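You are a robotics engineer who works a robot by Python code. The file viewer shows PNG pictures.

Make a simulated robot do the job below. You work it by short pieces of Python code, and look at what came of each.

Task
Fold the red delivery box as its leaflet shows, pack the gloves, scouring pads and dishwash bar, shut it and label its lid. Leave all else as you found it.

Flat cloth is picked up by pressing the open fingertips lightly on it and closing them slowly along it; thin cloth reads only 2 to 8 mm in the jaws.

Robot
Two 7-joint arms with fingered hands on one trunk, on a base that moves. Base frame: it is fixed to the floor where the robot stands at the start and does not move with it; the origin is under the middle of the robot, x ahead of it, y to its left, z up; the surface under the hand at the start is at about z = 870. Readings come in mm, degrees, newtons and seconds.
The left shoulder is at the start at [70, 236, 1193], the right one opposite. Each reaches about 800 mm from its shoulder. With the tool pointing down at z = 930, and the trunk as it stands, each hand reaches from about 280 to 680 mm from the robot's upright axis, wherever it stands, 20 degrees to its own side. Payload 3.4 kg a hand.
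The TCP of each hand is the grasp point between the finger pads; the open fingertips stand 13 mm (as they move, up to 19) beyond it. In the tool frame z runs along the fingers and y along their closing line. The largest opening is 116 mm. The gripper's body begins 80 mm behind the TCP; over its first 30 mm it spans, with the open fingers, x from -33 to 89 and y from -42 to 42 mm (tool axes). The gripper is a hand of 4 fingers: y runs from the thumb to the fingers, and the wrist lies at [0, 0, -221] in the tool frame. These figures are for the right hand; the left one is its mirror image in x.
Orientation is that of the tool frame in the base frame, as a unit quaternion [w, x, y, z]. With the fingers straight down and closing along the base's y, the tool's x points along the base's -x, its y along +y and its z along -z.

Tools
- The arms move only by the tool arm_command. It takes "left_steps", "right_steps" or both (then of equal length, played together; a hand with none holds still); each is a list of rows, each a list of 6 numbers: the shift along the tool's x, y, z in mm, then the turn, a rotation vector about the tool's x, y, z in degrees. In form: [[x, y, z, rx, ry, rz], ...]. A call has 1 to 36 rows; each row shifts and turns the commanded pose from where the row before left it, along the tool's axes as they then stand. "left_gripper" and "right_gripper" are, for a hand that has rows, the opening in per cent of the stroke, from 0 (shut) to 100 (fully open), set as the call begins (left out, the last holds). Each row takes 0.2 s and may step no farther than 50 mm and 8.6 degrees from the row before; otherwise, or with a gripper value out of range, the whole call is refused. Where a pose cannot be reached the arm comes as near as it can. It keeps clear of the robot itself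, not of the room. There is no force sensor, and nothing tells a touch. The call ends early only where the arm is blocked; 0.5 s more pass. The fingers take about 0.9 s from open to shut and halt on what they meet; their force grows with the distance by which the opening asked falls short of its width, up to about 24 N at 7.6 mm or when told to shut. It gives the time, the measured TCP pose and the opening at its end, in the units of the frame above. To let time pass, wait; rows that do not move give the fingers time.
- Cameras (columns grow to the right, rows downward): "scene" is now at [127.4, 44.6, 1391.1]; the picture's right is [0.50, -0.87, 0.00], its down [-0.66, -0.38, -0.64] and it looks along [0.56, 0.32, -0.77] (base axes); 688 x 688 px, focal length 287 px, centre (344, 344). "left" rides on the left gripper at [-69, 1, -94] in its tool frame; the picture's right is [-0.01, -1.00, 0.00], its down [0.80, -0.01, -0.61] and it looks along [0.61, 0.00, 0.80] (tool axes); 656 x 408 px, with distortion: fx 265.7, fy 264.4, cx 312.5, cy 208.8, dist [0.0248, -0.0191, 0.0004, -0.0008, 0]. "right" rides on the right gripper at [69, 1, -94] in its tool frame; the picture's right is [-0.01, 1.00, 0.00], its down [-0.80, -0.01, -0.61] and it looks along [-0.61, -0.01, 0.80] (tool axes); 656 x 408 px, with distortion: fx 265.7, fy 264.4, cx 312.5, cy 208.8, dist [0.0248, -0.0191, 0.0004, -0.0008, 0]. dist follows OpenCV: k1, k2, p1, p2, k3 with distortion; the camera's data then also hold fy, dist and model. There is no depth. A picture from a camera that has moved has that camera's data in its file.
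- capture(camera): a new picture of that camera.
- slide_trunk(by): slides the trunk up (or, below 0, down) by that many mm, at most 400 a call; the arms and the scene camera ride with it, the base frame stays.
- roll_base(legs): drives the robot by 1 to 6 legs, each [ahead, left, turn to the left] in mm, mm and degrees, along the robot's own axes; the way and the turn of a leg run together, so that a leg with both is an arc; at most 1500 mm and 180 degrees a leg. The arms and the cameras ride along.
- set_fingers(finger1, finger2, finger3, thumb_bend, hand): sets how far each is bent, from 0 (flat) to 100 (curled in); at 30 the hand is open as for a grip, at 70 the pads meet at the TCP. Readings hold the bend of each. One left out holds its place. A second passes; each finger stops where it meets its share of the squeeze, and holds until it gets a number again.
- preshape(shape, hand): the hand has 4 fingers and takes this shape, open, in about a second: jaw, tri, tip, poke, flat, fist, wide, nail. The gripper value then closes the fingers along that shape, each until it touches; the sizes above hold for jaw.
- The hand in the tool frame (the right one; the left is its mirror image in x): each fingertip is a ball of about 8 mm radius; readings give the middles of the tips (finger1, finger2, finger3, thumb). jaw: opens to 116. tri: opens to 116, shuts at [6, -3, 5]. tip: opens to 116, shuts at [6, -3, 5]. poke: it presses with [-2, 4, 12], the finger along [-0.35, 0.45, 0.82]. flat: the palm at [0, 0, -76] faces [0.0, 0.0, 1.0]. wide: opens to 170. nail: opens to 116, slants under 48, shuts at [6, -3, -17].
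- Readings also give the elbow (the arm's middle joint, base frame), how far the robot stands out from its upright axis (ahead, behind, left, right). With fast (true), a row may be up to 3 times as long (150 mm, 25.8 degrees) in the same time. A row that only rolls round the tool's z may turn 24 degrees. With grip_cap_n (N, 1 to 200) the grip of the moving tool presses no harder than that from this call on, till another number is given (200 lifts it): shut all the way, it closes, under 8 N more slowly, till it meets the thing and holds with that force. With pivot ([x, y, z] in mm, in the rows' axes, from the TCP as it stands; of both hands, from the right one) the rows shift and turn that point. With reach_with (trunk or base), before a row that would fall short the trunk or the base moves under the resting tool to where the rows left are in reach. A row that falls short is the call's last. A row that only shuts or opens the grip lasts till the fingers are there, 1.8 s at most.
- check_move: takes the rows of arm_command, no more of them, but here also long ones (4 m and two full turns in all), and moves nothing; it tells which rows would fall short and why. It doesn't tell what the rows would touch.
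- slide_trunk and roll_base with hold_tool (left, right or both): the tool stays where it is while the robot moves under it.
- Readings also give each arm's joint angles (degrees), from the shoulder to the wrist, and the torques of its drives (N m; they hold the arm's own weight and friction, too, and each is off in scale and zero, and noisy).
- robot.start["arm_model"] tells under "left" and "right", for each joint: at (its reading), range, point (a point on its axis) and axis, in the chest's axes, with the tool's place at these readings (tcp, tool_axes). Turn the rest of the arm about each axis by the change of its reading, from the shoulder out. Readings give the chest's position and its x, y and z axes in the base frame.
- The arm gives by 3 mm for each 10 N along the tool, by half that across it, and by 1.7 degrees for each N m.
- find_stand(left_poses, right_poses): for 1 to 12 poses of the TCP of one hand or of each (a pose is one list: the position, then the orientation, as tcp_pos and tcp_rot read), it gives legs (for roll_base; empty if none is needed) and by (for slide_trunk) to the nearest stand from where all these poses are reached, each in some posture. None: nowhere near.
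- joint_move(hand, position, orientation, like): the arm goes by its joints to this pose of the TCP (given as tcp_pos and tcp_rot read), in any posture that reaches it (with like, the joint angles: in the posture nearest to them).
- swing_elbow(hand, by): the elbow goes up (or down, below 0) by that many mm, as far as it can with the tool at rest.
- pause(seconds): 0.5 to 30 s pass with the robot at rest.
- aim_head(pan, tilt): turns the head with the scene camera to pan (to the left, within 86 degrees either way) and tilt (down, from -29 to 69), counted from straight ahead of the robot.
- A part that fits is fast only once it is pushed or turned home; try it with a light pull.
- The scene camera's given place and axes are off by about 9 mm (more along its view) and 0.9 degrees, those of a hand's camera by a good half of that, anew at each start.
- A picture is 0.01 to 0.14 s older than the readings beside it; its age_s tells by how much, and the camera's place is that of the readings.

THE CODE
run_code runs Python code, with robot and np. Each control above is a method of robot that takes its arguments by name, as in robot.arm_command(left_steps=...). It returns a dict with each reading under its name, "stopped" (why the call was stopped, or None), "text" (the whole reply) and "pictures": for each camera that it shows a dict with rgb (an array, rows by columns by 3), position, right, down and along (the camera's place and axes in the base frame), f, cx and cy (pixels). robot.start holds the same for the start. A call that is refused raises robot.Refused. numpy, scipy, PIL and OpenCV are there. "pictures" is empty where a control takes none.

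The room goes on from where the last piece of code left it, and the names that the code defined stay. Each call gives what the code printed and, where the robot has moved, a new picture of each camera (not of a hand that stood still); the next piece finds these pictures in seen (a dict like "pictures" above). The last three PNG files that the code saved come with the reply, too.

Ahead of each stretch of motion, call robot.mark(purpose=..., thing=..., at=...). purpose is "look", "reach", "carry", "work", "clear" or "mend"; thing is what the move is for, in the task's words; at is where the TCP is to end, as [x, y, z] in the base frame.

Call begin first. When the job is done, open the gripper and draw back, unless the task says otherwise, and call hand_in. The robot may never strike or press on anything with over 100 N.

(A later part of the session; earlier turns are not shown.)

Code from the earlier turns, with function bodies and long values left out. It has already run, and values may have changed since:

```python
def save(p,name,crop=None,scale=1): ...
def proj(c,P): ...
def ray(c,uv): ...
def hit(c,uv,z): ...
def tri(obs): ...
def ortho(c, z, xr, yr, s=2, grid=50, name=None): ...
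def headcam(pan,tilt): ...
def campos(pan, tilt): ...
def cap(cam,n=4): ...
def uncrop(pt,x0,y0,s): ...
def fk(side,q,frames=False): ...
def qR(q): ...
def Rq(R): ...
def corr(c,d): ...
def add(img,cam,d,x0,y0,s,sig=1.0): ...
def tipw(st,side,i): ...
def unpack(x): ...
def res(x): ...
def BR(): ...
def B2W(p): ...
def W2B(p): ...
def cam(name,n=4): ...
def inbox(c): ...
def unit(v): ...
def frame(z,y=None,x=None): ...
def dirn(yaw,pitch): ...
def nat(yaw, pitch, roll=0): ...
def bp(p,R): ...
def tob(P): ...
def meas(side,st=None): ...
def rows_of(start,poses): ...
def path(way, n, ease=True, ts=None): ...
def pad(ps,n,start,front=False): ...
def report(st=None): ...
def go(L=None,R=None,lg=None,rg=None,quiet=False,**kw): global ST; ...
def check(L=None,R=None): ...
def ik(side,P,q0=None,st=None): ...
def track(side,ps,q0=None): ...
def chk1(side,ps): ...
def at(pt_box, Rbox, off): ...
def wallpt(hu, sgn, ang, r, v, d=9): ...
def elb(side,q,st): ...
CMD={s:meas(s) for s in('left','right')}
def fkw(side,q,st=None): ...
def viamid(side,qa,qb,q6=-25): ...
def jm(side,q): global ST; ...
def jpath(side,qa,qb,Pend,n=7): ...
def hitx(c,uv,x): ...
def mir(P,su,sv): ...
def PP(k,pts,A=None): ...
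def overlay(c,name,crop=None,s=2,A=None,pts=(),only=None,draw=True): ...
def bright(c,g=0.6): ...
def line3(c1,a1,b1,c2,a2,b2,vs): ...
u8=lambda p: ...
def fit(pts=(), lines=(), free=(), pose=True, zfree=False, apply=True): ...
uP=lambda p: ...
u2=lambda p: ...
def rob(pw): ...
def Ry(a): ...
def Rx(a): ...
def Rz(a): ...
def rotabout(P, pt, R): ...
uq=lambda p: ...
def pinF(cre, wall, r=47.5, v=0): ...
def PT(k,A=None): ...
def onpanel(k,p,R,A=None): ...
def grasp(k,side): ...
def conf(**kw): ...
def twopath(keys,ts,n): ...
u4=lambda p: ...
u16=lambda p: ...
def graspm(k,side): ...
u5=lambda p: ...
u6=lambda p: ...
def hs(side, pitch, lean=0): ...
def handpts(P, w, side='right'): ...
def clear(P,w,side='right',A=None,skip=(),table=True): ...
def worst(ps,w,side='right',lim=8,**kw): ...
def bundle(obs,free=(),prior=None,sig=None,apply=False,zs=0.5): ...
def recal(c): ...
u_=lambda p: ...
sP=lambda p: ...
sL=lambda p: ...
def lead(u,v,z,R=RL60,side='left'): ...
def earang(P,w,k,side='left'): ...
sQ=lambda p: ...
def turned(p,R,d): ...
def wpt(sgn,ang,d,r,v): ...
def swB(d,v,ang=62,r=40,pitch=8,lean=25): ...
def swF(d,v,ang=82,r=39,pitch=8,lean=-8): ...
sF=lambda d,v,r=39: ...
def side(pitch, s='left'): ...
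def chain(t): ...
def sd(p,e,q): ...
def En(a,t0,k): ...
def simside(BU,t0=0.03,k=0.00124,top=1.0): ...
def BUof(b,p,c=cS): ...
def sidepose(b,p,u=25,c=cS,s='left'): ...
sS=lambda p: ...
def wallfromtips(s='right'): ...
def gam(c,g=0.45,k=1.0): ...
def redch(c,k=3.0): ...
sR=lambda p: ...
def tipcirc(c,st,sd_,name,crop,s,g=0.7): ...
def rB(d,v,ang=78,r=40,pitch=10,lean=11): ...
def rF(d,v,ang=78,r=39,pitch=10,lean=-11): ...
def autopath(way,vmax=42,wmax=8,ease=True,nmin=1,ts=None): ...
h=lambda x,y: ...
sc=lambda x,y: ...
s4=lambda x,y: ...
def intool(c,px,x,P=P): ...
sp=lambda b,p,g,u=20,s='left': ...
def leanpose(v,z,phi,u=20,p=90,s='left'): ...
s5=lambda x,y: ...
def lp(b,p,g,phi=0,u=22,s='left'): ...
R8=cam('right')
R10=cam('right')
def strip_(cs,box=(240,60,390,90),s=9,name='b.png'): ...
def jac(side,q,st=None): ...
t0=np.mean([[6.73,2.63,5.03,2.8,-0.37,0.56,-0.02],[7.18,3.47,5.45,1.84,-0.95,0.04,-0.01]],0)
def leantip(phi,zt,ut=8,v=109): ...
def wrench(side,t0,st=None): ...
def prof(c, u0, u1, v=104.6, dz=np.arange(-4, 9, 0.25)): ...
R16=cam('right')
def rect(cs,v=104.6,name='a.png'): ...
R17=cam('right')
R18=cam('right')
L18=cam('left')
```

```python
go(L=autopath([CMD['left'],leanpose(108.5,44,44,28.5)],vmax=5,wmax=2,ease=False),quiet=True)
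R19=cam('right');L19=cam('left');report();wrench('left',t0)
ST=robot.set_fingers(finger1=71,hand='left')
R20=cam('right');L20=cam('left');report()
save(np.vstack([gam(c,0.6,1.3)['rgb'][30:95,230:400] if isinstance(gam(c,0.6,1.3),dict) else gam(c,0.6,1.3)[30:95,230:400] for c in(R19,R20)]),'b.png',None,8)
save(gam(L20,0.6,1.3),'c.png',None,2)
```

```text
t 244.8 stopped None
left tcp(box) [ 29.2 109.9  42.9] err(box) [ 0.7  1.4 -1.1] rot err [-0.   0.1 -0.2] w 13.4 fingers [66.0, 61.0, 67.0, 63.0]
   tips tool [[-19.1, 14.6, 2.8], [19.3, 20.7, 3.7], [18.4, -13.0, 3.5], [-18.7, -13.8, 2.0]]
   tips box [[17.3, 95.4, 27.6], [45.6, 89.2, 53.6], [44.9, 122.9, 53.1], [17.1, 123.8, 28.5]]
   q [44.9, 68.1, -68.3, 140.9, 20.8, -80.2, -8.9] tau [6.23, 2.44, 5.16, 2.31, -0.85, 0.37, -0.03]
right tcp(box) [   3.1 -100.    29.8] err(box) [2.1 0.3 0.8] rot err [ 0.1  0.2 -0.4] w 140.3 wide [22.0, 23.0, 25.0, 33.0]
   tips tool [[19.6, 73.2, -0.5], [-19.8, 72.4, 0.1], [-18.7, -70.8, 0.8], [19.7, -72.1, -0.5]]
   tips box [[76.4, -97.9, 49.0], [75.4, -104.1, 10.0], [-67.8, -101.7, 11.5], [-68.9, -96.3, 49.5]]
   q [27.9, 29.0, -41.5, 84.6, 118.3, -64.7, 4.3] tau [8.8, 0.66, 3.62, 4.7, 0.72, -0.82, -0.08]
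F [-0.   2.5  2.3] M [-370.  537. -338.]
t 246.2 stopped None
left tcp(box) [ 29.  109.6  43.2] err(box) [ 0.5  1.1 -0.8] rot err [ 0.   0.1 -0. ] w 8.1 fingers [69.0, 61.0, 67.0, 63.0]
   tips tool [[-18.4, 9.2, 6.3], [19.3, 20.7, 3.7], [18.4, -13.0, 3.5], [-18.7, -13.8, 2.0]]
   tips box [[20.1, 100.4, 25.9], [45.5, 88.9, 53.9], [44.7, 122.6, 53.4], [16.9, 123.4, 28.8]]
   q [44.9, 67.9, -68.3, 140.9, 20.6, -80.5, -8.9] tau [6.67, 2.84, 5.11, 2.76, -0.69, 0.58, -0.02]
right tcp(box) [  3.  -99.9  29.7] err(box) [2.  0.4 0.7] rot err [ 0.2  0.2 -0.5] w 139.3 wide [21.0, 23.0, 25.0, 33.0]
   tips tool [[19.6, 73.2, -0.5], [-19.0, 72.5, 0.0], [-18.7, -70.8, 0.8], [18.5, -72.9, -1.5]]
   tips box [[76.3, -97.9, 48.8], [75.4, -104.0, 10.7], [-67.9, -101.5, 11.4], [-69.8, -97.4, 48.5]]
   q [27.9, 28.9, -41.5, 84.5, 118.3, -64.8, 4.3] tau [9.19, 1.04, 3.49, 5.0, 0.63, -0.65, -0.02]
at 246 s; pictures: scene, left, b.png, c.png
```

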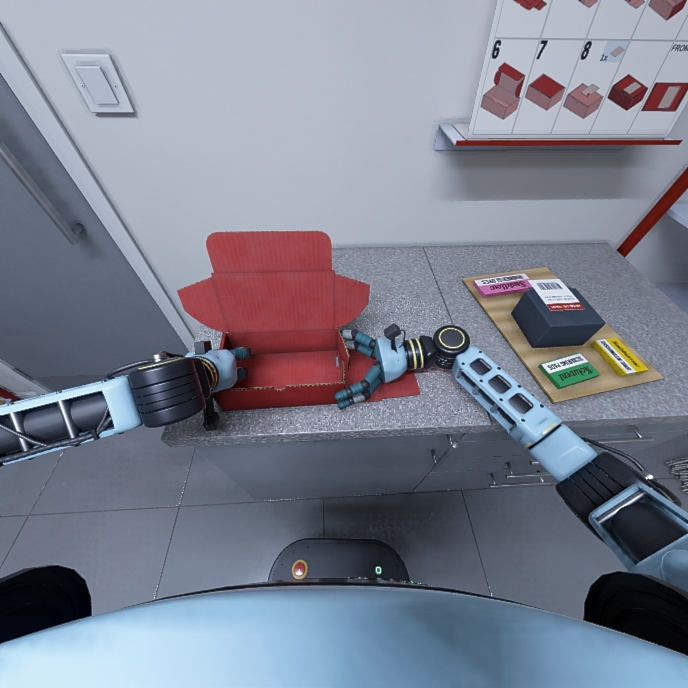

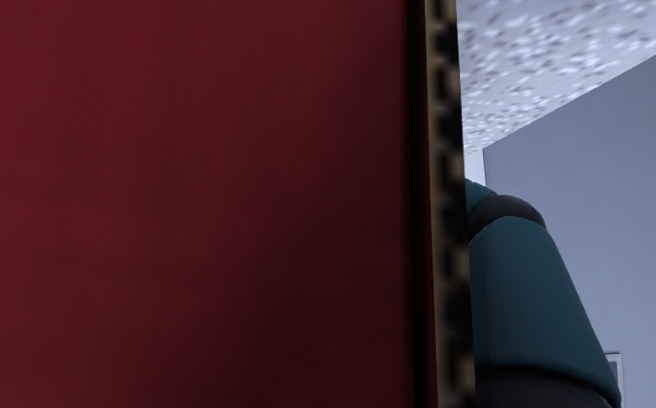

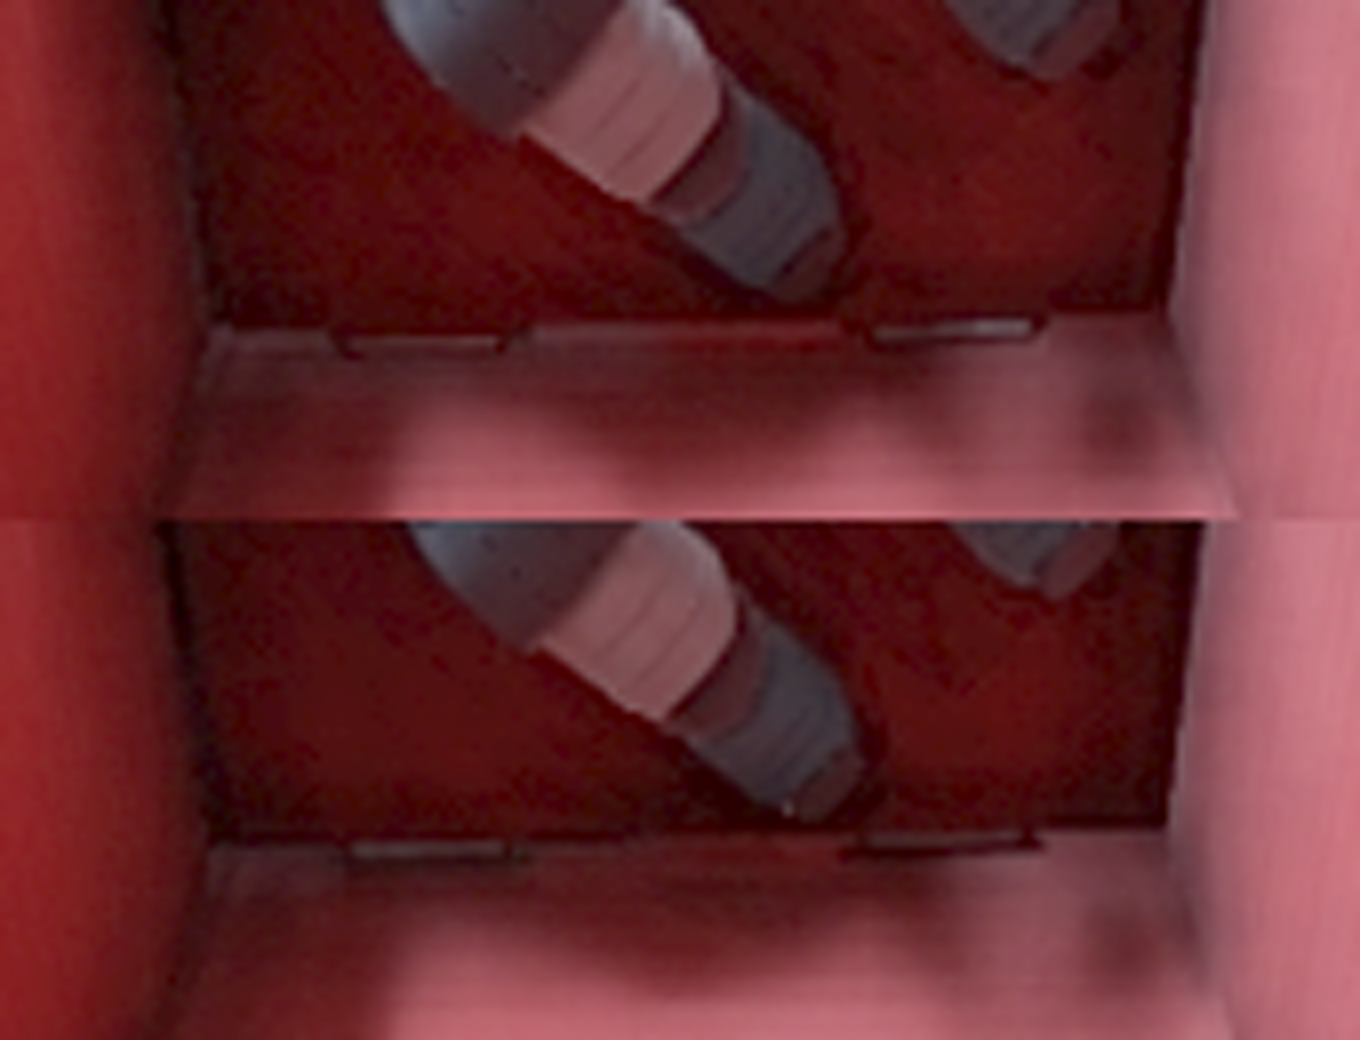

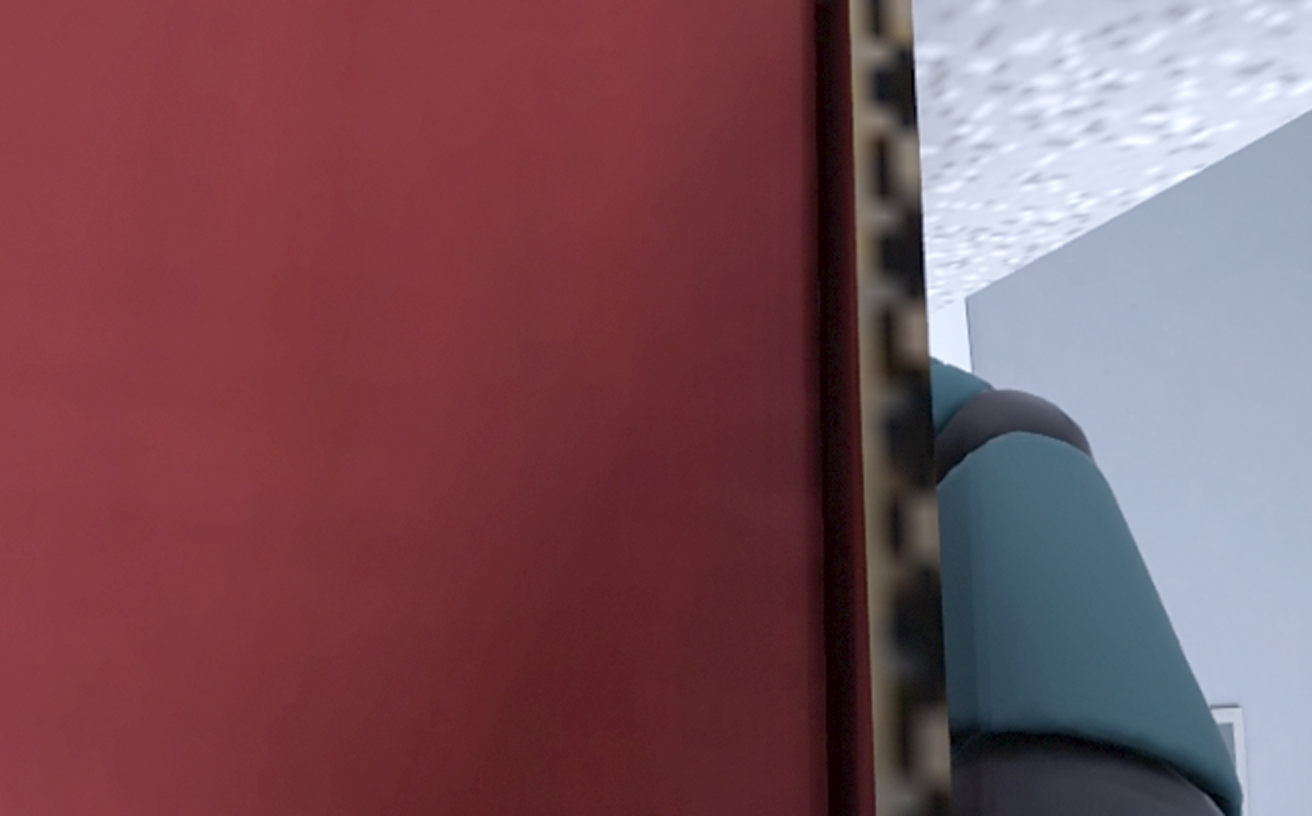

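```python
go(L=autopath([CMD['left'],leanpose(108.5,35,44,29),leanpose(108.5,26,46.5,30.5)],vmax=4.6,wmax=2,ease=False),quiet=True)
R21=cam('right');L21=cam('left');report();wrench('left',t0)
g_=lambda c:(gam(c,0.6,1.3)['rgb'] if isinstance(gam(c,0.6,1.3),dict) else gam(c,0.6,1.3))
save(np.vstack([g_(c)[50:95,230:400] for c in(R16,R20,R21)]),'b.png',None,8)
```

```text
t 248.2 stopped None
left tcp(box) [ 30.1 108.8  33.6] err(box) [-0.4  0.3  7.6] rot err [ 0.1  2.6 -0.1] w 8.2 fingers [69.0, 61.0, 67.0, 63.0]
   tips tool [[-19.1, 7.2, 5.9], [19.3, 20.7, 3.7], [19.1, -13.9, 3.0], [-18.7, -13.8, 2.0]]
   tips box [[20.4, 101.7, 16.1], [46.6, 88.1, 44.3], [46.0, 122.7, 44.7], [18.1, 122.7, 19.2]]
   q [43.7, 67.3, -69.1, 139.5, 18.7, -79.4, -8.6] tau [-2.18, 2.95, -2.9, -0.28, 2.13, 0.53, 0.07]
right tcp(box) [   0.5 -100.    29.5] err(box) [-0.5  0.4  0.5] rot err [ 0.2  0.2 -0.5] w 139.4 wide [22.0, 23.0, 24.0, 33.0]
   tips tool [[19.6, 73.2, -0.5], [-19.2, 71.5, -0.1], [-18.9, -70.3, -0.2], [18.5, -72.9, -1.5]]
   tips box [[73.8, -98.0, 48.6], [71.9, -104.2, 10.3], [-69.9, -102.6, 11.2], [-72.3, -97.4, 48.3]]
   q [27.9, 28.8, -41.6, 84.2, 118.3, -64.8, 4.3] tau [10.67, 0.69, 4.48, 4.81, 0.87, -0.38, -0.1]
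F [ 3.2 -1.7 25.7] M [ 789. 1703.  651.]
at 248 s; pictures: scene, left, b.png
```

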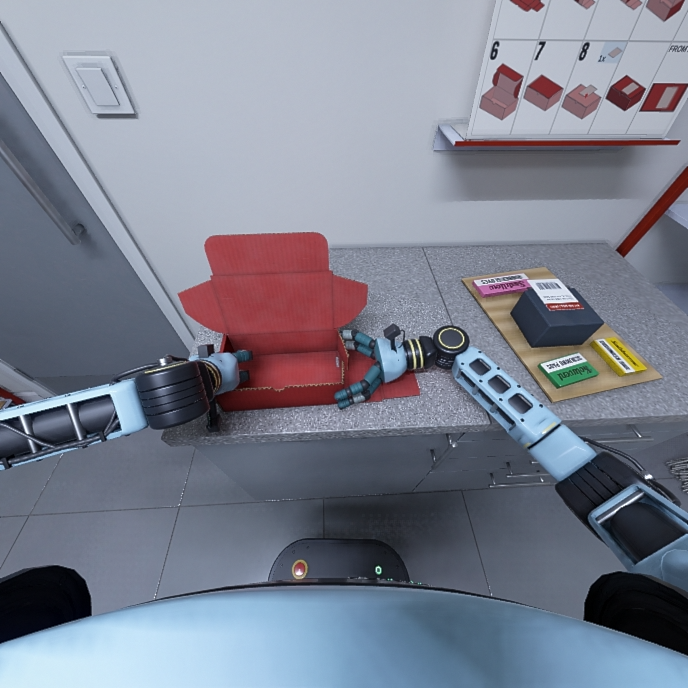

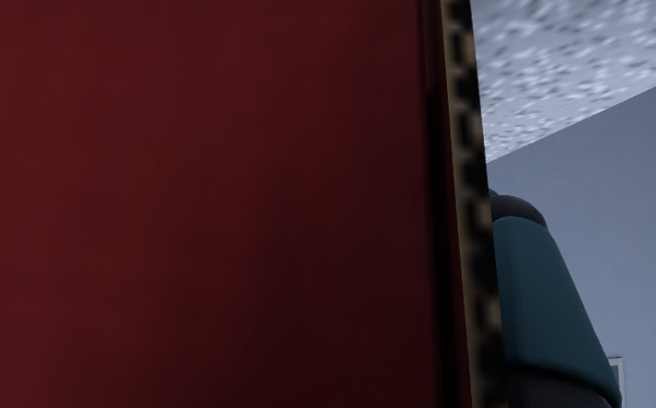

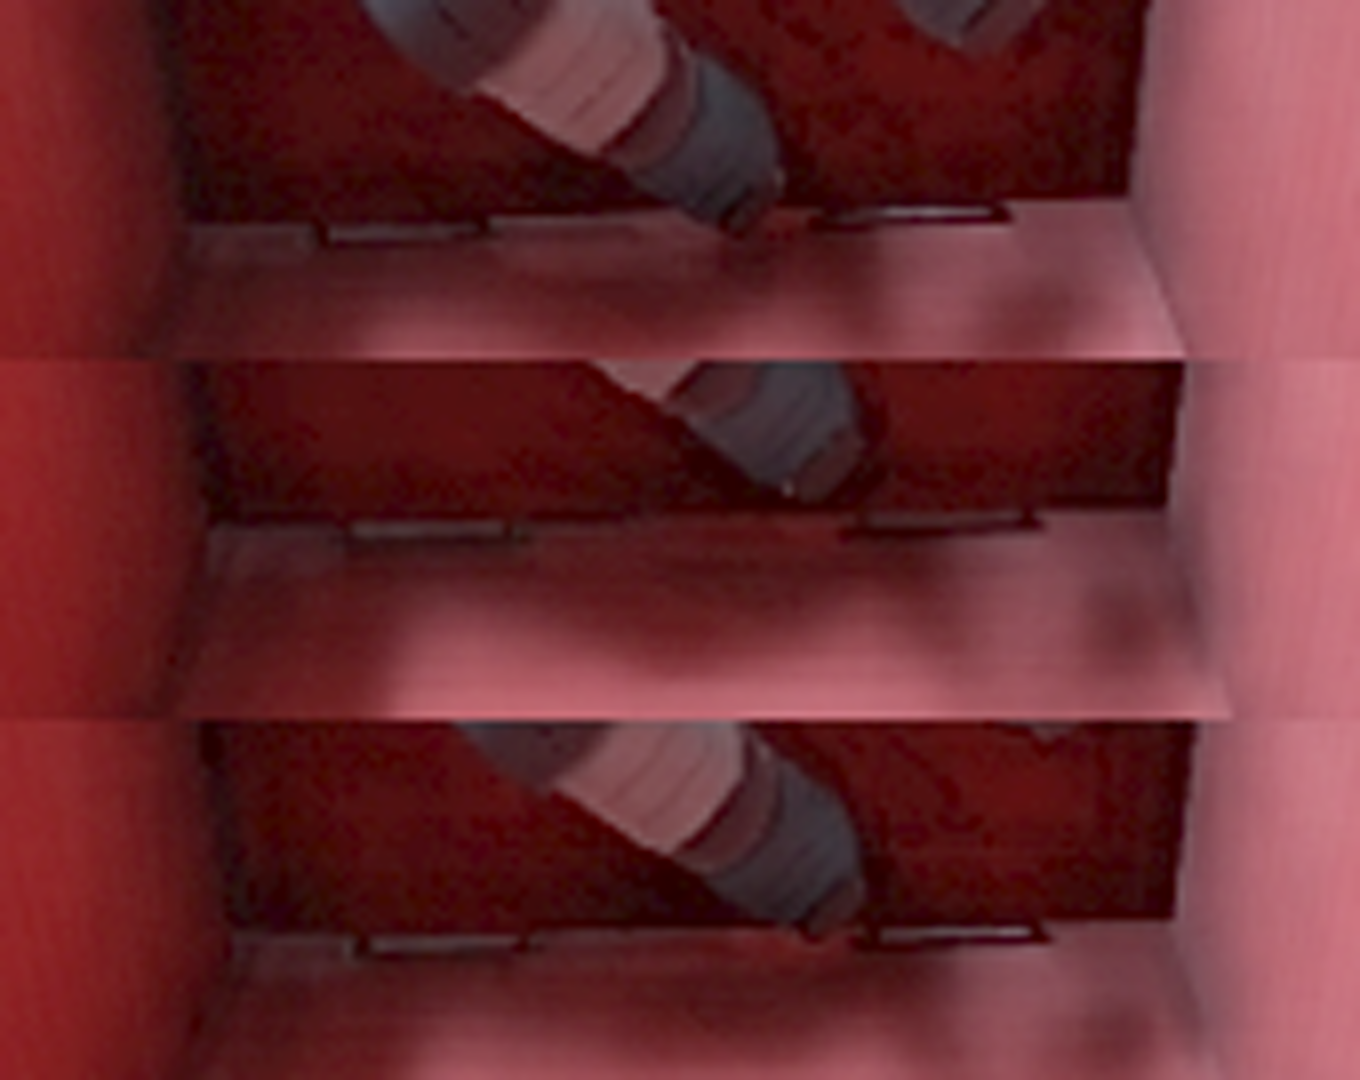

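```python
ST=robot.set_fingers(finger1=67.5,hand='left')
R22=cam('right');report();wrench('left',t0)
save(np.vstack([g_(c)[60:90,240:400] for c in(R21,R22)]),'b.png',None,8)
```

```text
t 249.6 stopped None
left tcp(box) [ 30.1 108.9  33.5] err(box) [-0.4  0.4  7.5] rot err [ 0.2  2.6 -0.1] w 11.3 fingers [67.0, 61.0, 67.0, 63.0]
   tips tool [[-19.0, 12.1, 5.7], [19.3, 20.7, 3.7], [19.1, -13.9, 3.0], [-18.7, -13.8, 2.0]]
   tips box [[20.4, 96.9, 16.2], [46.6, 88.2, 44.1], [46.0, 122.8, 44.6], [18.0, 122.8, 19.1]]
   q [43.7, 67.3, -69.1, 139.5, 18.7, -79.4, -8.6] tau [-2.03, 2.8, -2.48, -0.06, 1.81, 0.7, 0.06]
right tcp(box) [   0.5 -101.9   30.6] err(box) [-0.5 -1.6  1.6] rot err [ 0.   0.2 -0.4] w 139.9 wide [23.0, 24.0, 24.0, 33.0]
   tips tool [[19.3, 72.7, -0.3], [-18.9, 70.8, 0.2], [-19.0, -71.8, -0.1], [18.5, -72.9, -1.5]]
   tips box [[73.3, -99.6, 49.3], [71.2, -105.7, 11.6], [-71.4, -104.6, 12.2], [-72.3, -99.5, 49.4]]
   q [28.1, 28.8, -41.6, 84.1, 118.4, -65.0, 4.3] tau [10.0, 1.27, 4.37, 4.91, 0.97, -0.42, -0.15]
F [ 3.4 -1.7 25.7] M [ 862. 2072.  736.]
at 250 s; pictures: scene, left, b.png
```

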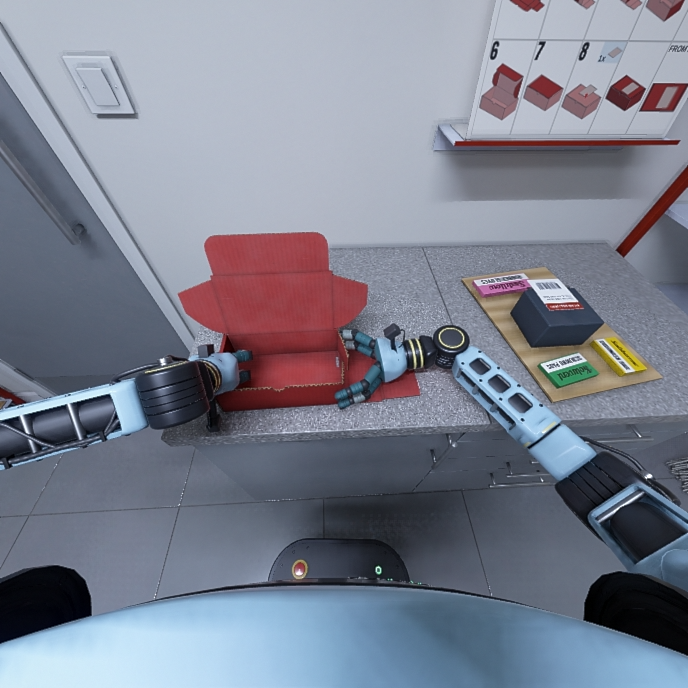

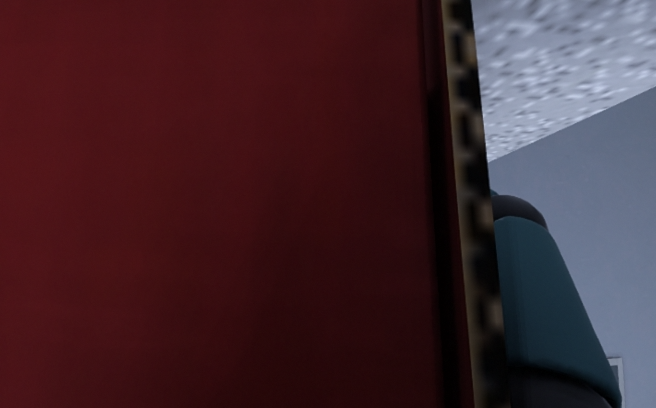

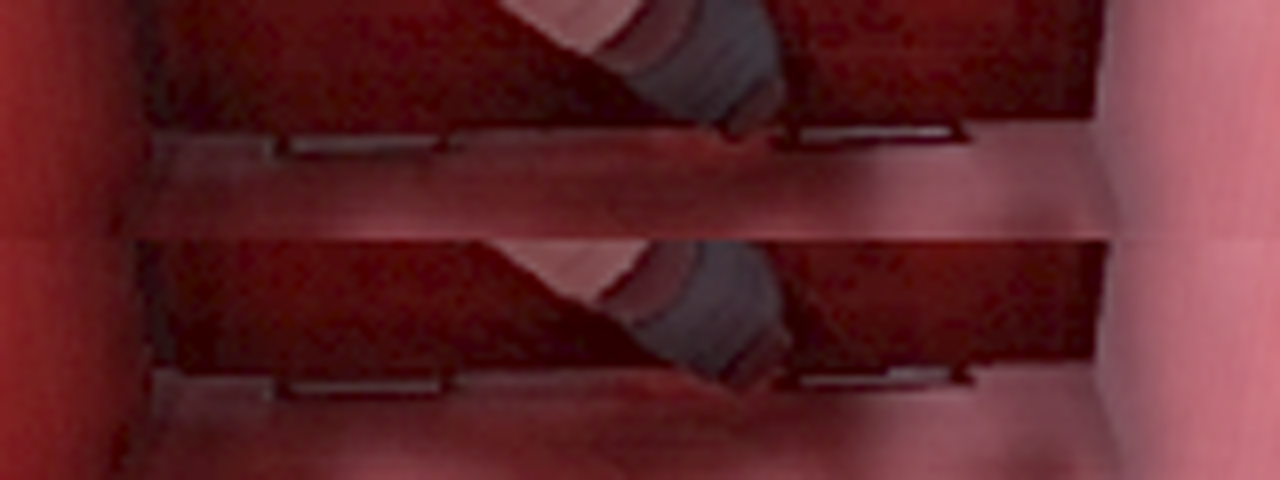

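```python
go(L=autopath([CMD['left'],leanpose(108.7,32,44.8,30.2),leanpose(108.8,36.5,44,30)],vmax=1.8,wmax=2,ease=False),quiet=True)
R23=cam('right');report();wrench('left',t0)
go(L=autopath([CMD['left'],leanpose(108.5,26,46.5,30.5)],vmax=3.6,wmax=2,ease=False),quiet=True)
R24=cam('right');report();wrench('left',t0)
save(np.vstack([g_(c)[60:90,240:400] for c in(R21,R22,R23,R24)]),'b.png',None,8)
```

```text
t 252.1 stopped None
left tcp(box) [ 30.  108.8  34.8] err(box) [ 0.   0.  -1.7] rot err [ 0.   0.2 -0. ] w 12.6 fingers [66.0, 61.0, 67.0, 63.0]
   tips tool [[-18.8, 12.6, 6.0], [19.3, 20.7, 3.7], [19.1, -13.9, 3.0], [-19.5, -15.0, 1.5]]
   tips box [[20.6, 96.2, 17.5], [46.5, 88.1, 45.5], [45.9, 122.7, 45.9], [17.0, 123.8, 20.2]]
   q [43.9, 67.6, -68.7, 139.9, 19.3, -79.6, -8.6] tau [6.07, 3.21, 4.96, 3.03, -0.72, 0.61, 0.03]
right tcp(box) [   1.8 -101.3   30.1] err(box) [ 0.8 -0.9  1.1] rot err [ 0.1  0.  -0.4] w 140.4 wide [23.0, 24.0, 24.0, 33.0]
   tips tool [[19.3, 72.7, -0.3], [-17.9, 72.0, 0.1], [-19.0, -71.8, -0.1], [18.5, -72.9, -1.5]]
   tips box [[74.5, -98.9, 49.1], [73.7, -104.9, 12.4], [-70.1, -104.0, 11.4], [-71.1, -98.8, 48.6]]
   q [28.0, 28.9, -41.5, 84.4, 118.3, -64.9, 4.2] tau [9.03, 0.47, 3.64, 4.78, 0.78, -0.38, 0.1]
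F [ 3.5 -2.8  1.4] M [695. 874. 609.]
t 253.4 stopped None
left tcp(box) [ 31.  108.4  31. ] err(box) [ 0.5 -0.1  5. ] rot err [0.8 1.7 0.9] w 12.7 fingers [67.0, 61.0, 66.0, 62.0]
   tips tool [[-19.1, 12.0, 5.7], [19.3, 20.7, 3.7], [19.3, -14.4, 2.3], [-19.5, -15.0, 1.5]]
   tips box [[21.6, 96.5, 13.3], [47.6, 87.8, 41.7], [46.1, 122.9, 43.2], [18.0, 123.4, 16.4]]
   q [43.0, 66.2, -69.5, 139.2, 16.5, -80.8, -7.9] tau [-0.57, 3.5, -1.18, 0.33, 1.69, 0.22, -0.04]
right tcp(box) [  -0.6 -100.4   29.6] err(box) [-1.5 -0.1  0.6] rot err [ 0.2  0.3 -0.5] w 138.4 wide [22.0, 24.0, 24.0, 32.0]
   tips tool [[19.3, 72.7, -0.3], [-17.9, 72.0, 0.1], [-19.0, -71.8, -0.1], [19.0, -74.6, -1.4]]
   tips box [[72.3, -98.2, 48.3], [71.3, -104.1, 11.6], [-72.5, -103.0, 11.3], [-75.0, -97.8, 49.0]]
   q [28.0, 28.8, -41.6, 84.3, 118.3, -64.9, 4.4] tau [10.04, 1.45, 4.66, 3.77, 0.44, -0.13, -0.11]
F [ 4.1 -3.  19.2] M [ 580. 1258.  646.]
at 253 s; pictures: scene, b.png
```

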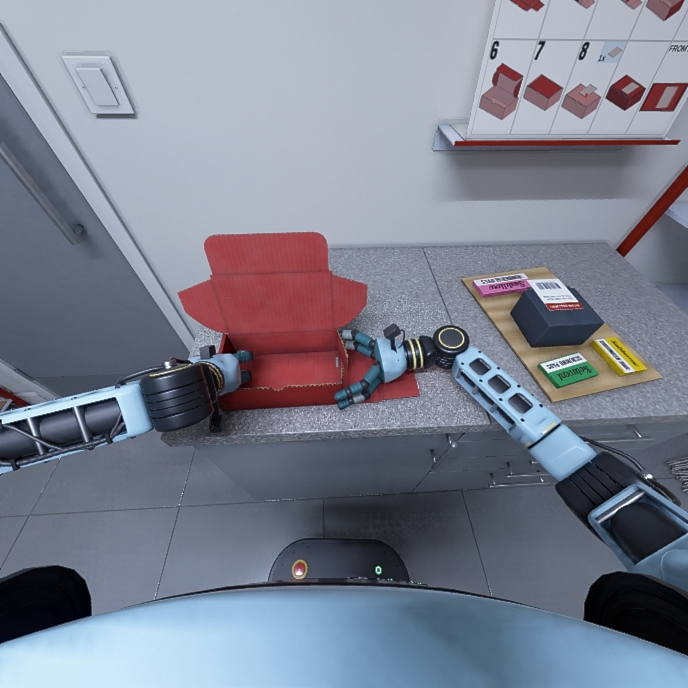

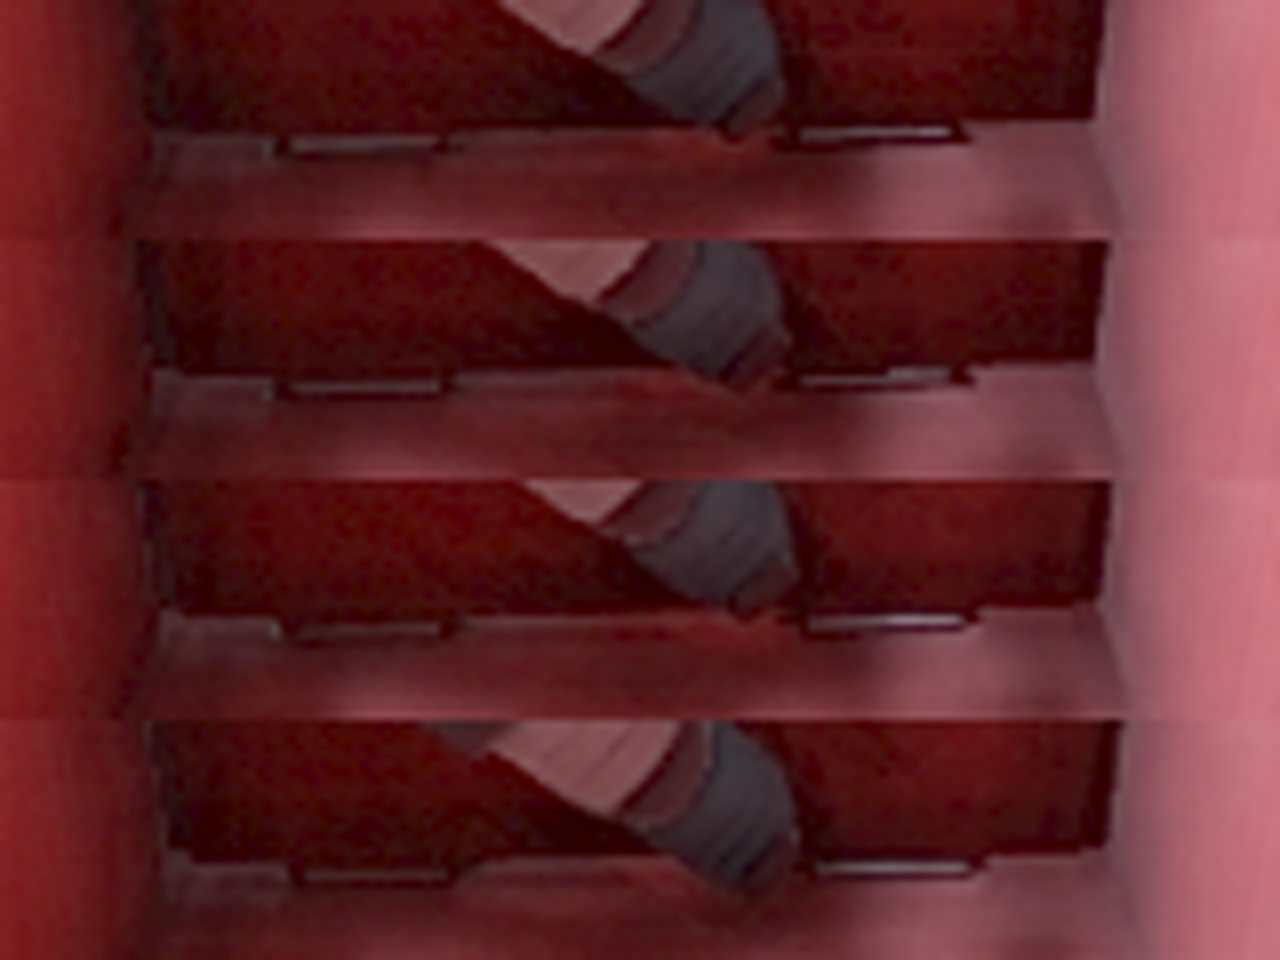

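```python
L24=cam('left');S24=cam('scene',8)
save(np.vstack([g_(L21),g_(L24)]),'a.png',None,1.5)
save(S24,'b.png',(190,320,290,440),9)
save(g_(R24),'c.png',(220,0,410,100),7)
```

```text
at 253 s; pictures: a.png, b.png, c.png
```

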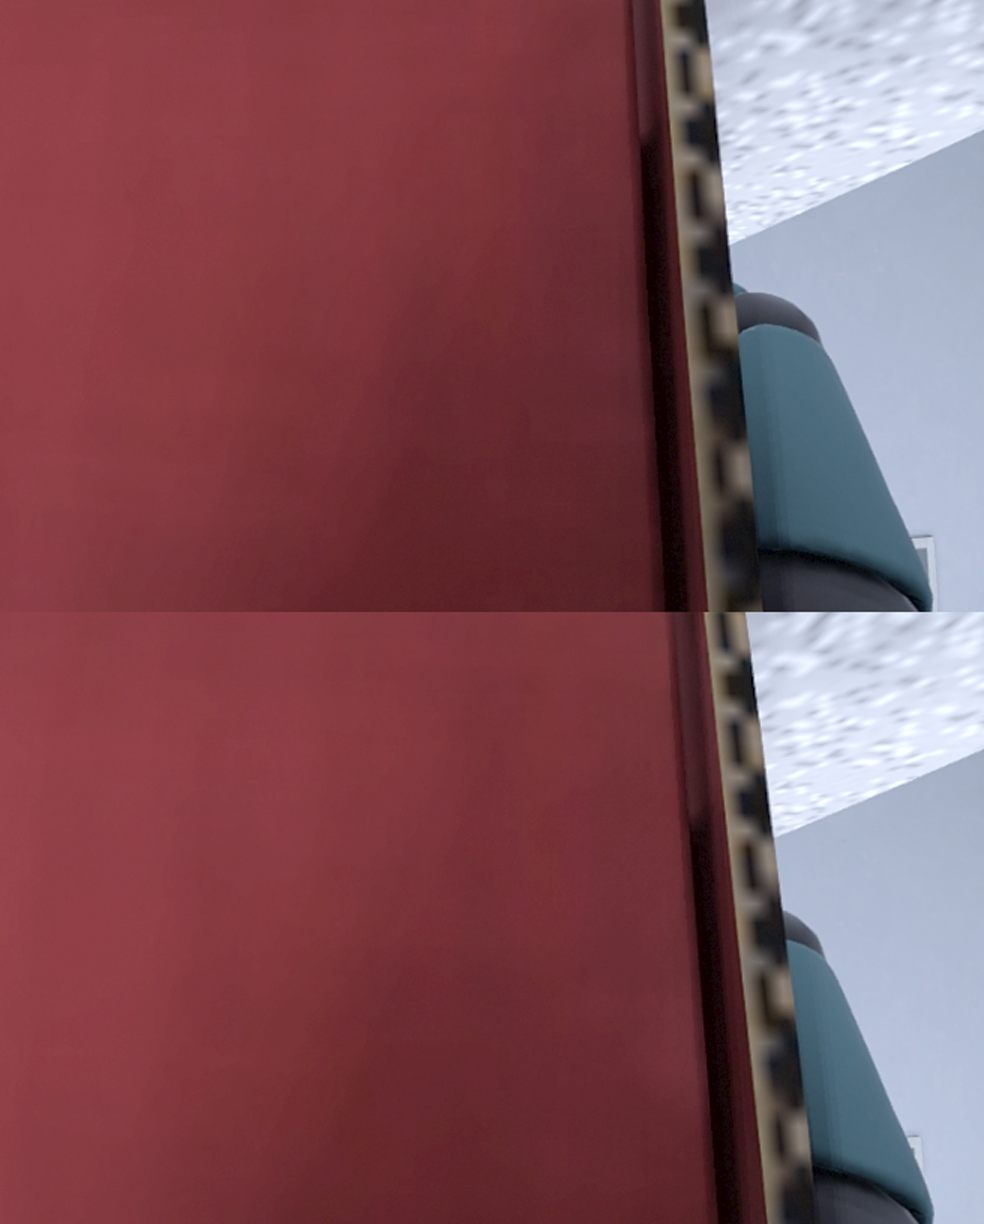

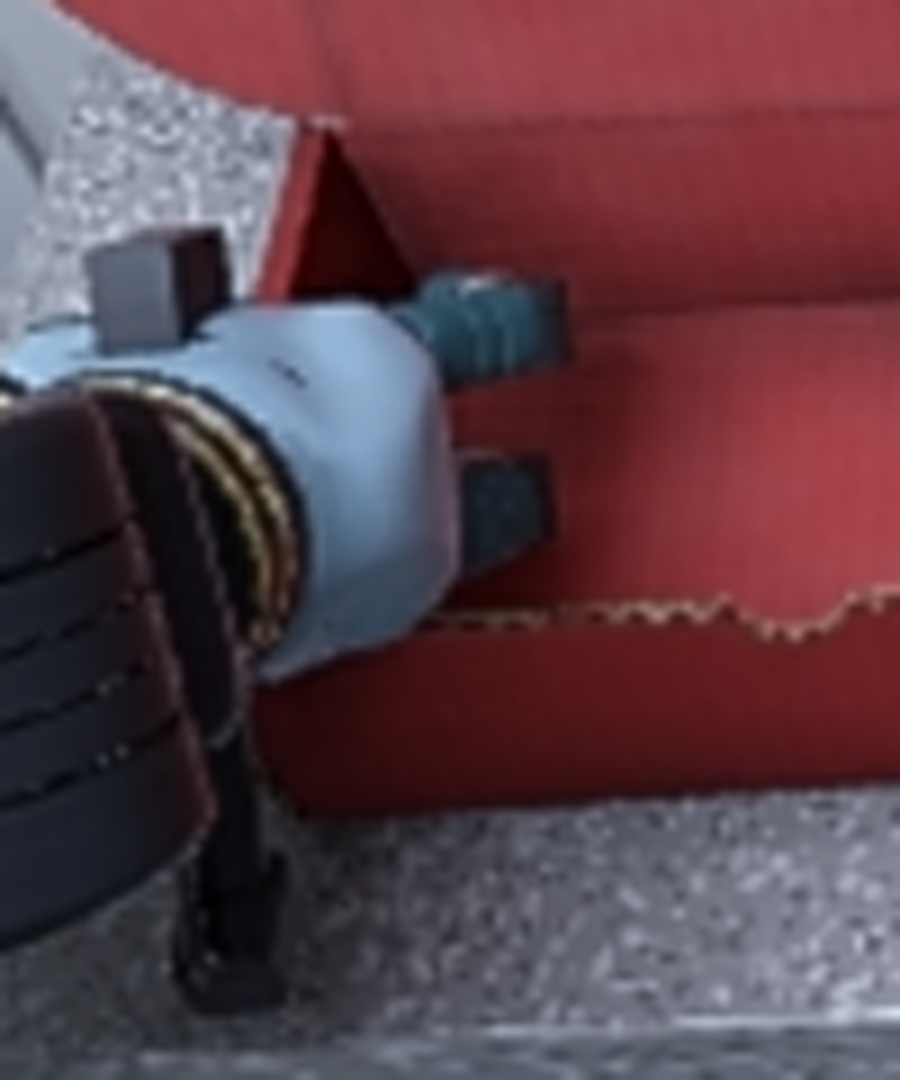

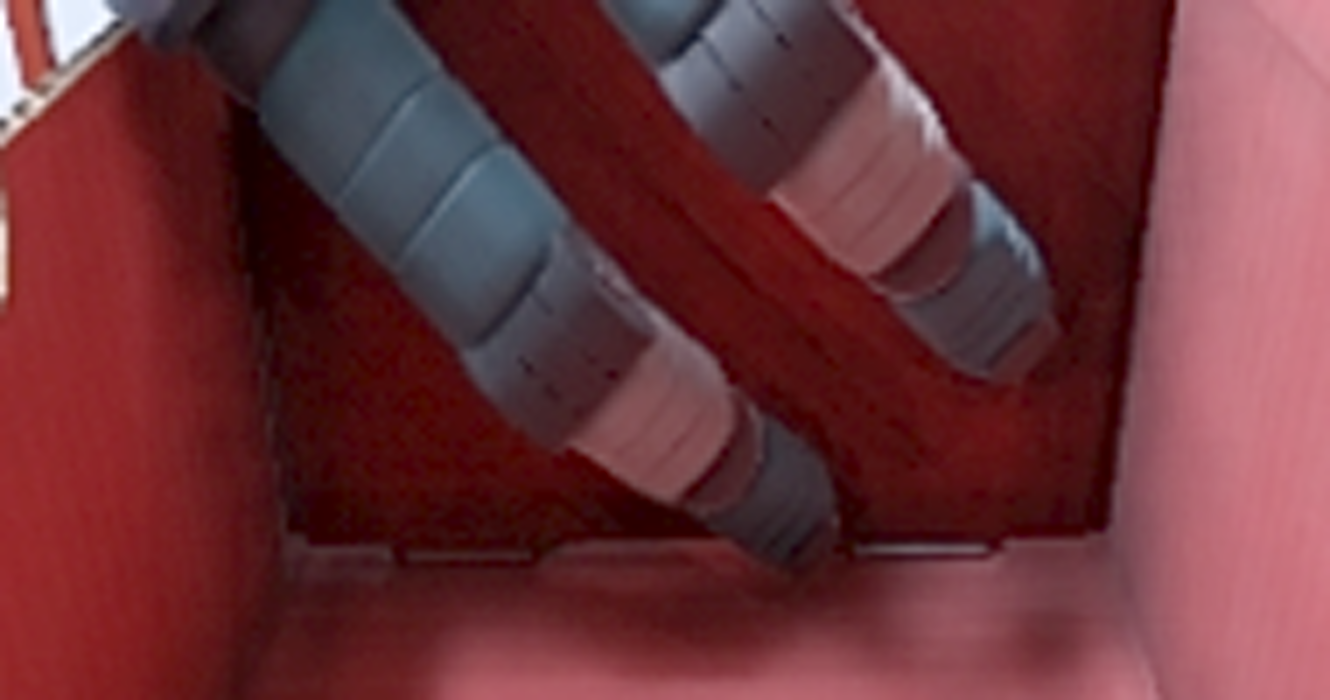

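```python
robot.mark(purpose='mend',thing='left inner wall, grip higher to press its top',at=B2W([23,109,70]).tolist())
ST=robot.set_fingers(finger1=56,finger2=42,finger3=58,thumb_bend=56,hand='left')
print(ST['left_bend'],ST['left_fingertips'])
way=[CMD['left'],leantip(46,28,21,109),leantip(53,54,15.5,109.5)]
ps=autopath(way,vmax=10,wmax=3);print(len(ps),chk1('left',ps))
go(L=ps,quiet=True)
S25=cam('scene');R25=cam('right');L25=cam('left');report()
save(S25,'a.png',(170,290,440,440),5);save(g_(R25),'b.png',(220,0,410,100),7);save(g_(L25),'c.png',None,2)
```

```text
[56.0, 42.0, 57.0, 56.0] [[-19.1, 28.0, 5.0], [18.8, 49.4, 5.0], [19.0, -26.9, 5.7], [-19.2, -27.4, 4.2]]
7 left hand would fall short: row 6 (row 6: joint 4 at its end (1 is at the shoulder); short by 5.0 mm and 1.0 degrees; the last pose is in reach with the trunk moved by 50.0 mm; with reach_with the robot looks for a place from whic
t 256.7 stopped None
left tcp(box) [ 30.6 110.   63.9] err(box) [ 7.7  0.5 -8.3] rot err [-0.3  2.5 -0.2] w 40.8 fingers [57.0, 42.0, 57.0, 56.0]
   tips tool [[-18.8, 28.1, 4.1], [18.8, 49.4, 5.0], [18.7, -26.9, 3.9], [-19.2, -27.4, 4.2]]
   tips box [[21.7, 81.9, 46.9], [46.3, 60.6, 75.5], [45.6, 136.9, 75.7], [21.7, 137.4, 46.3]]
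   q [43.2, 69.3, -68.2, 144.2, 12.5, -80.8, -6.3] tau [5.65, 3.88, 4.64, 2.63, -0.65, 0.22, -0.02]
right tcp(box) [   2.  -100.2   29.9] err(box) [1.  0.1 0.9] rot err [0.1 0.1 0.1] w 135.6 wide [19.0, 19.0, 19.0, 31.0]
   tips tool [[19.6, 75.7, -1.7], [-19.3, 75.7, -1.8], [-18.8, -76.2, -0.8], [18.8, -76.6, -1.4]]
   tips box [[77.8, -98.6, 49.4], [77.7, -105.4, 11.1], [-74.2, -104.1, 11.6], [-74.5, -98.2, 48.7]]
   q [28.1, 28.8, -41.6, 84.2, 118.3, -65.2, 4.1] tau [9.83, 1.85, 4.82, 4.28, 0.83, -0.16, 0.07]
at 257 s; pictures: scene, left, a.png, b.png, c.png
```

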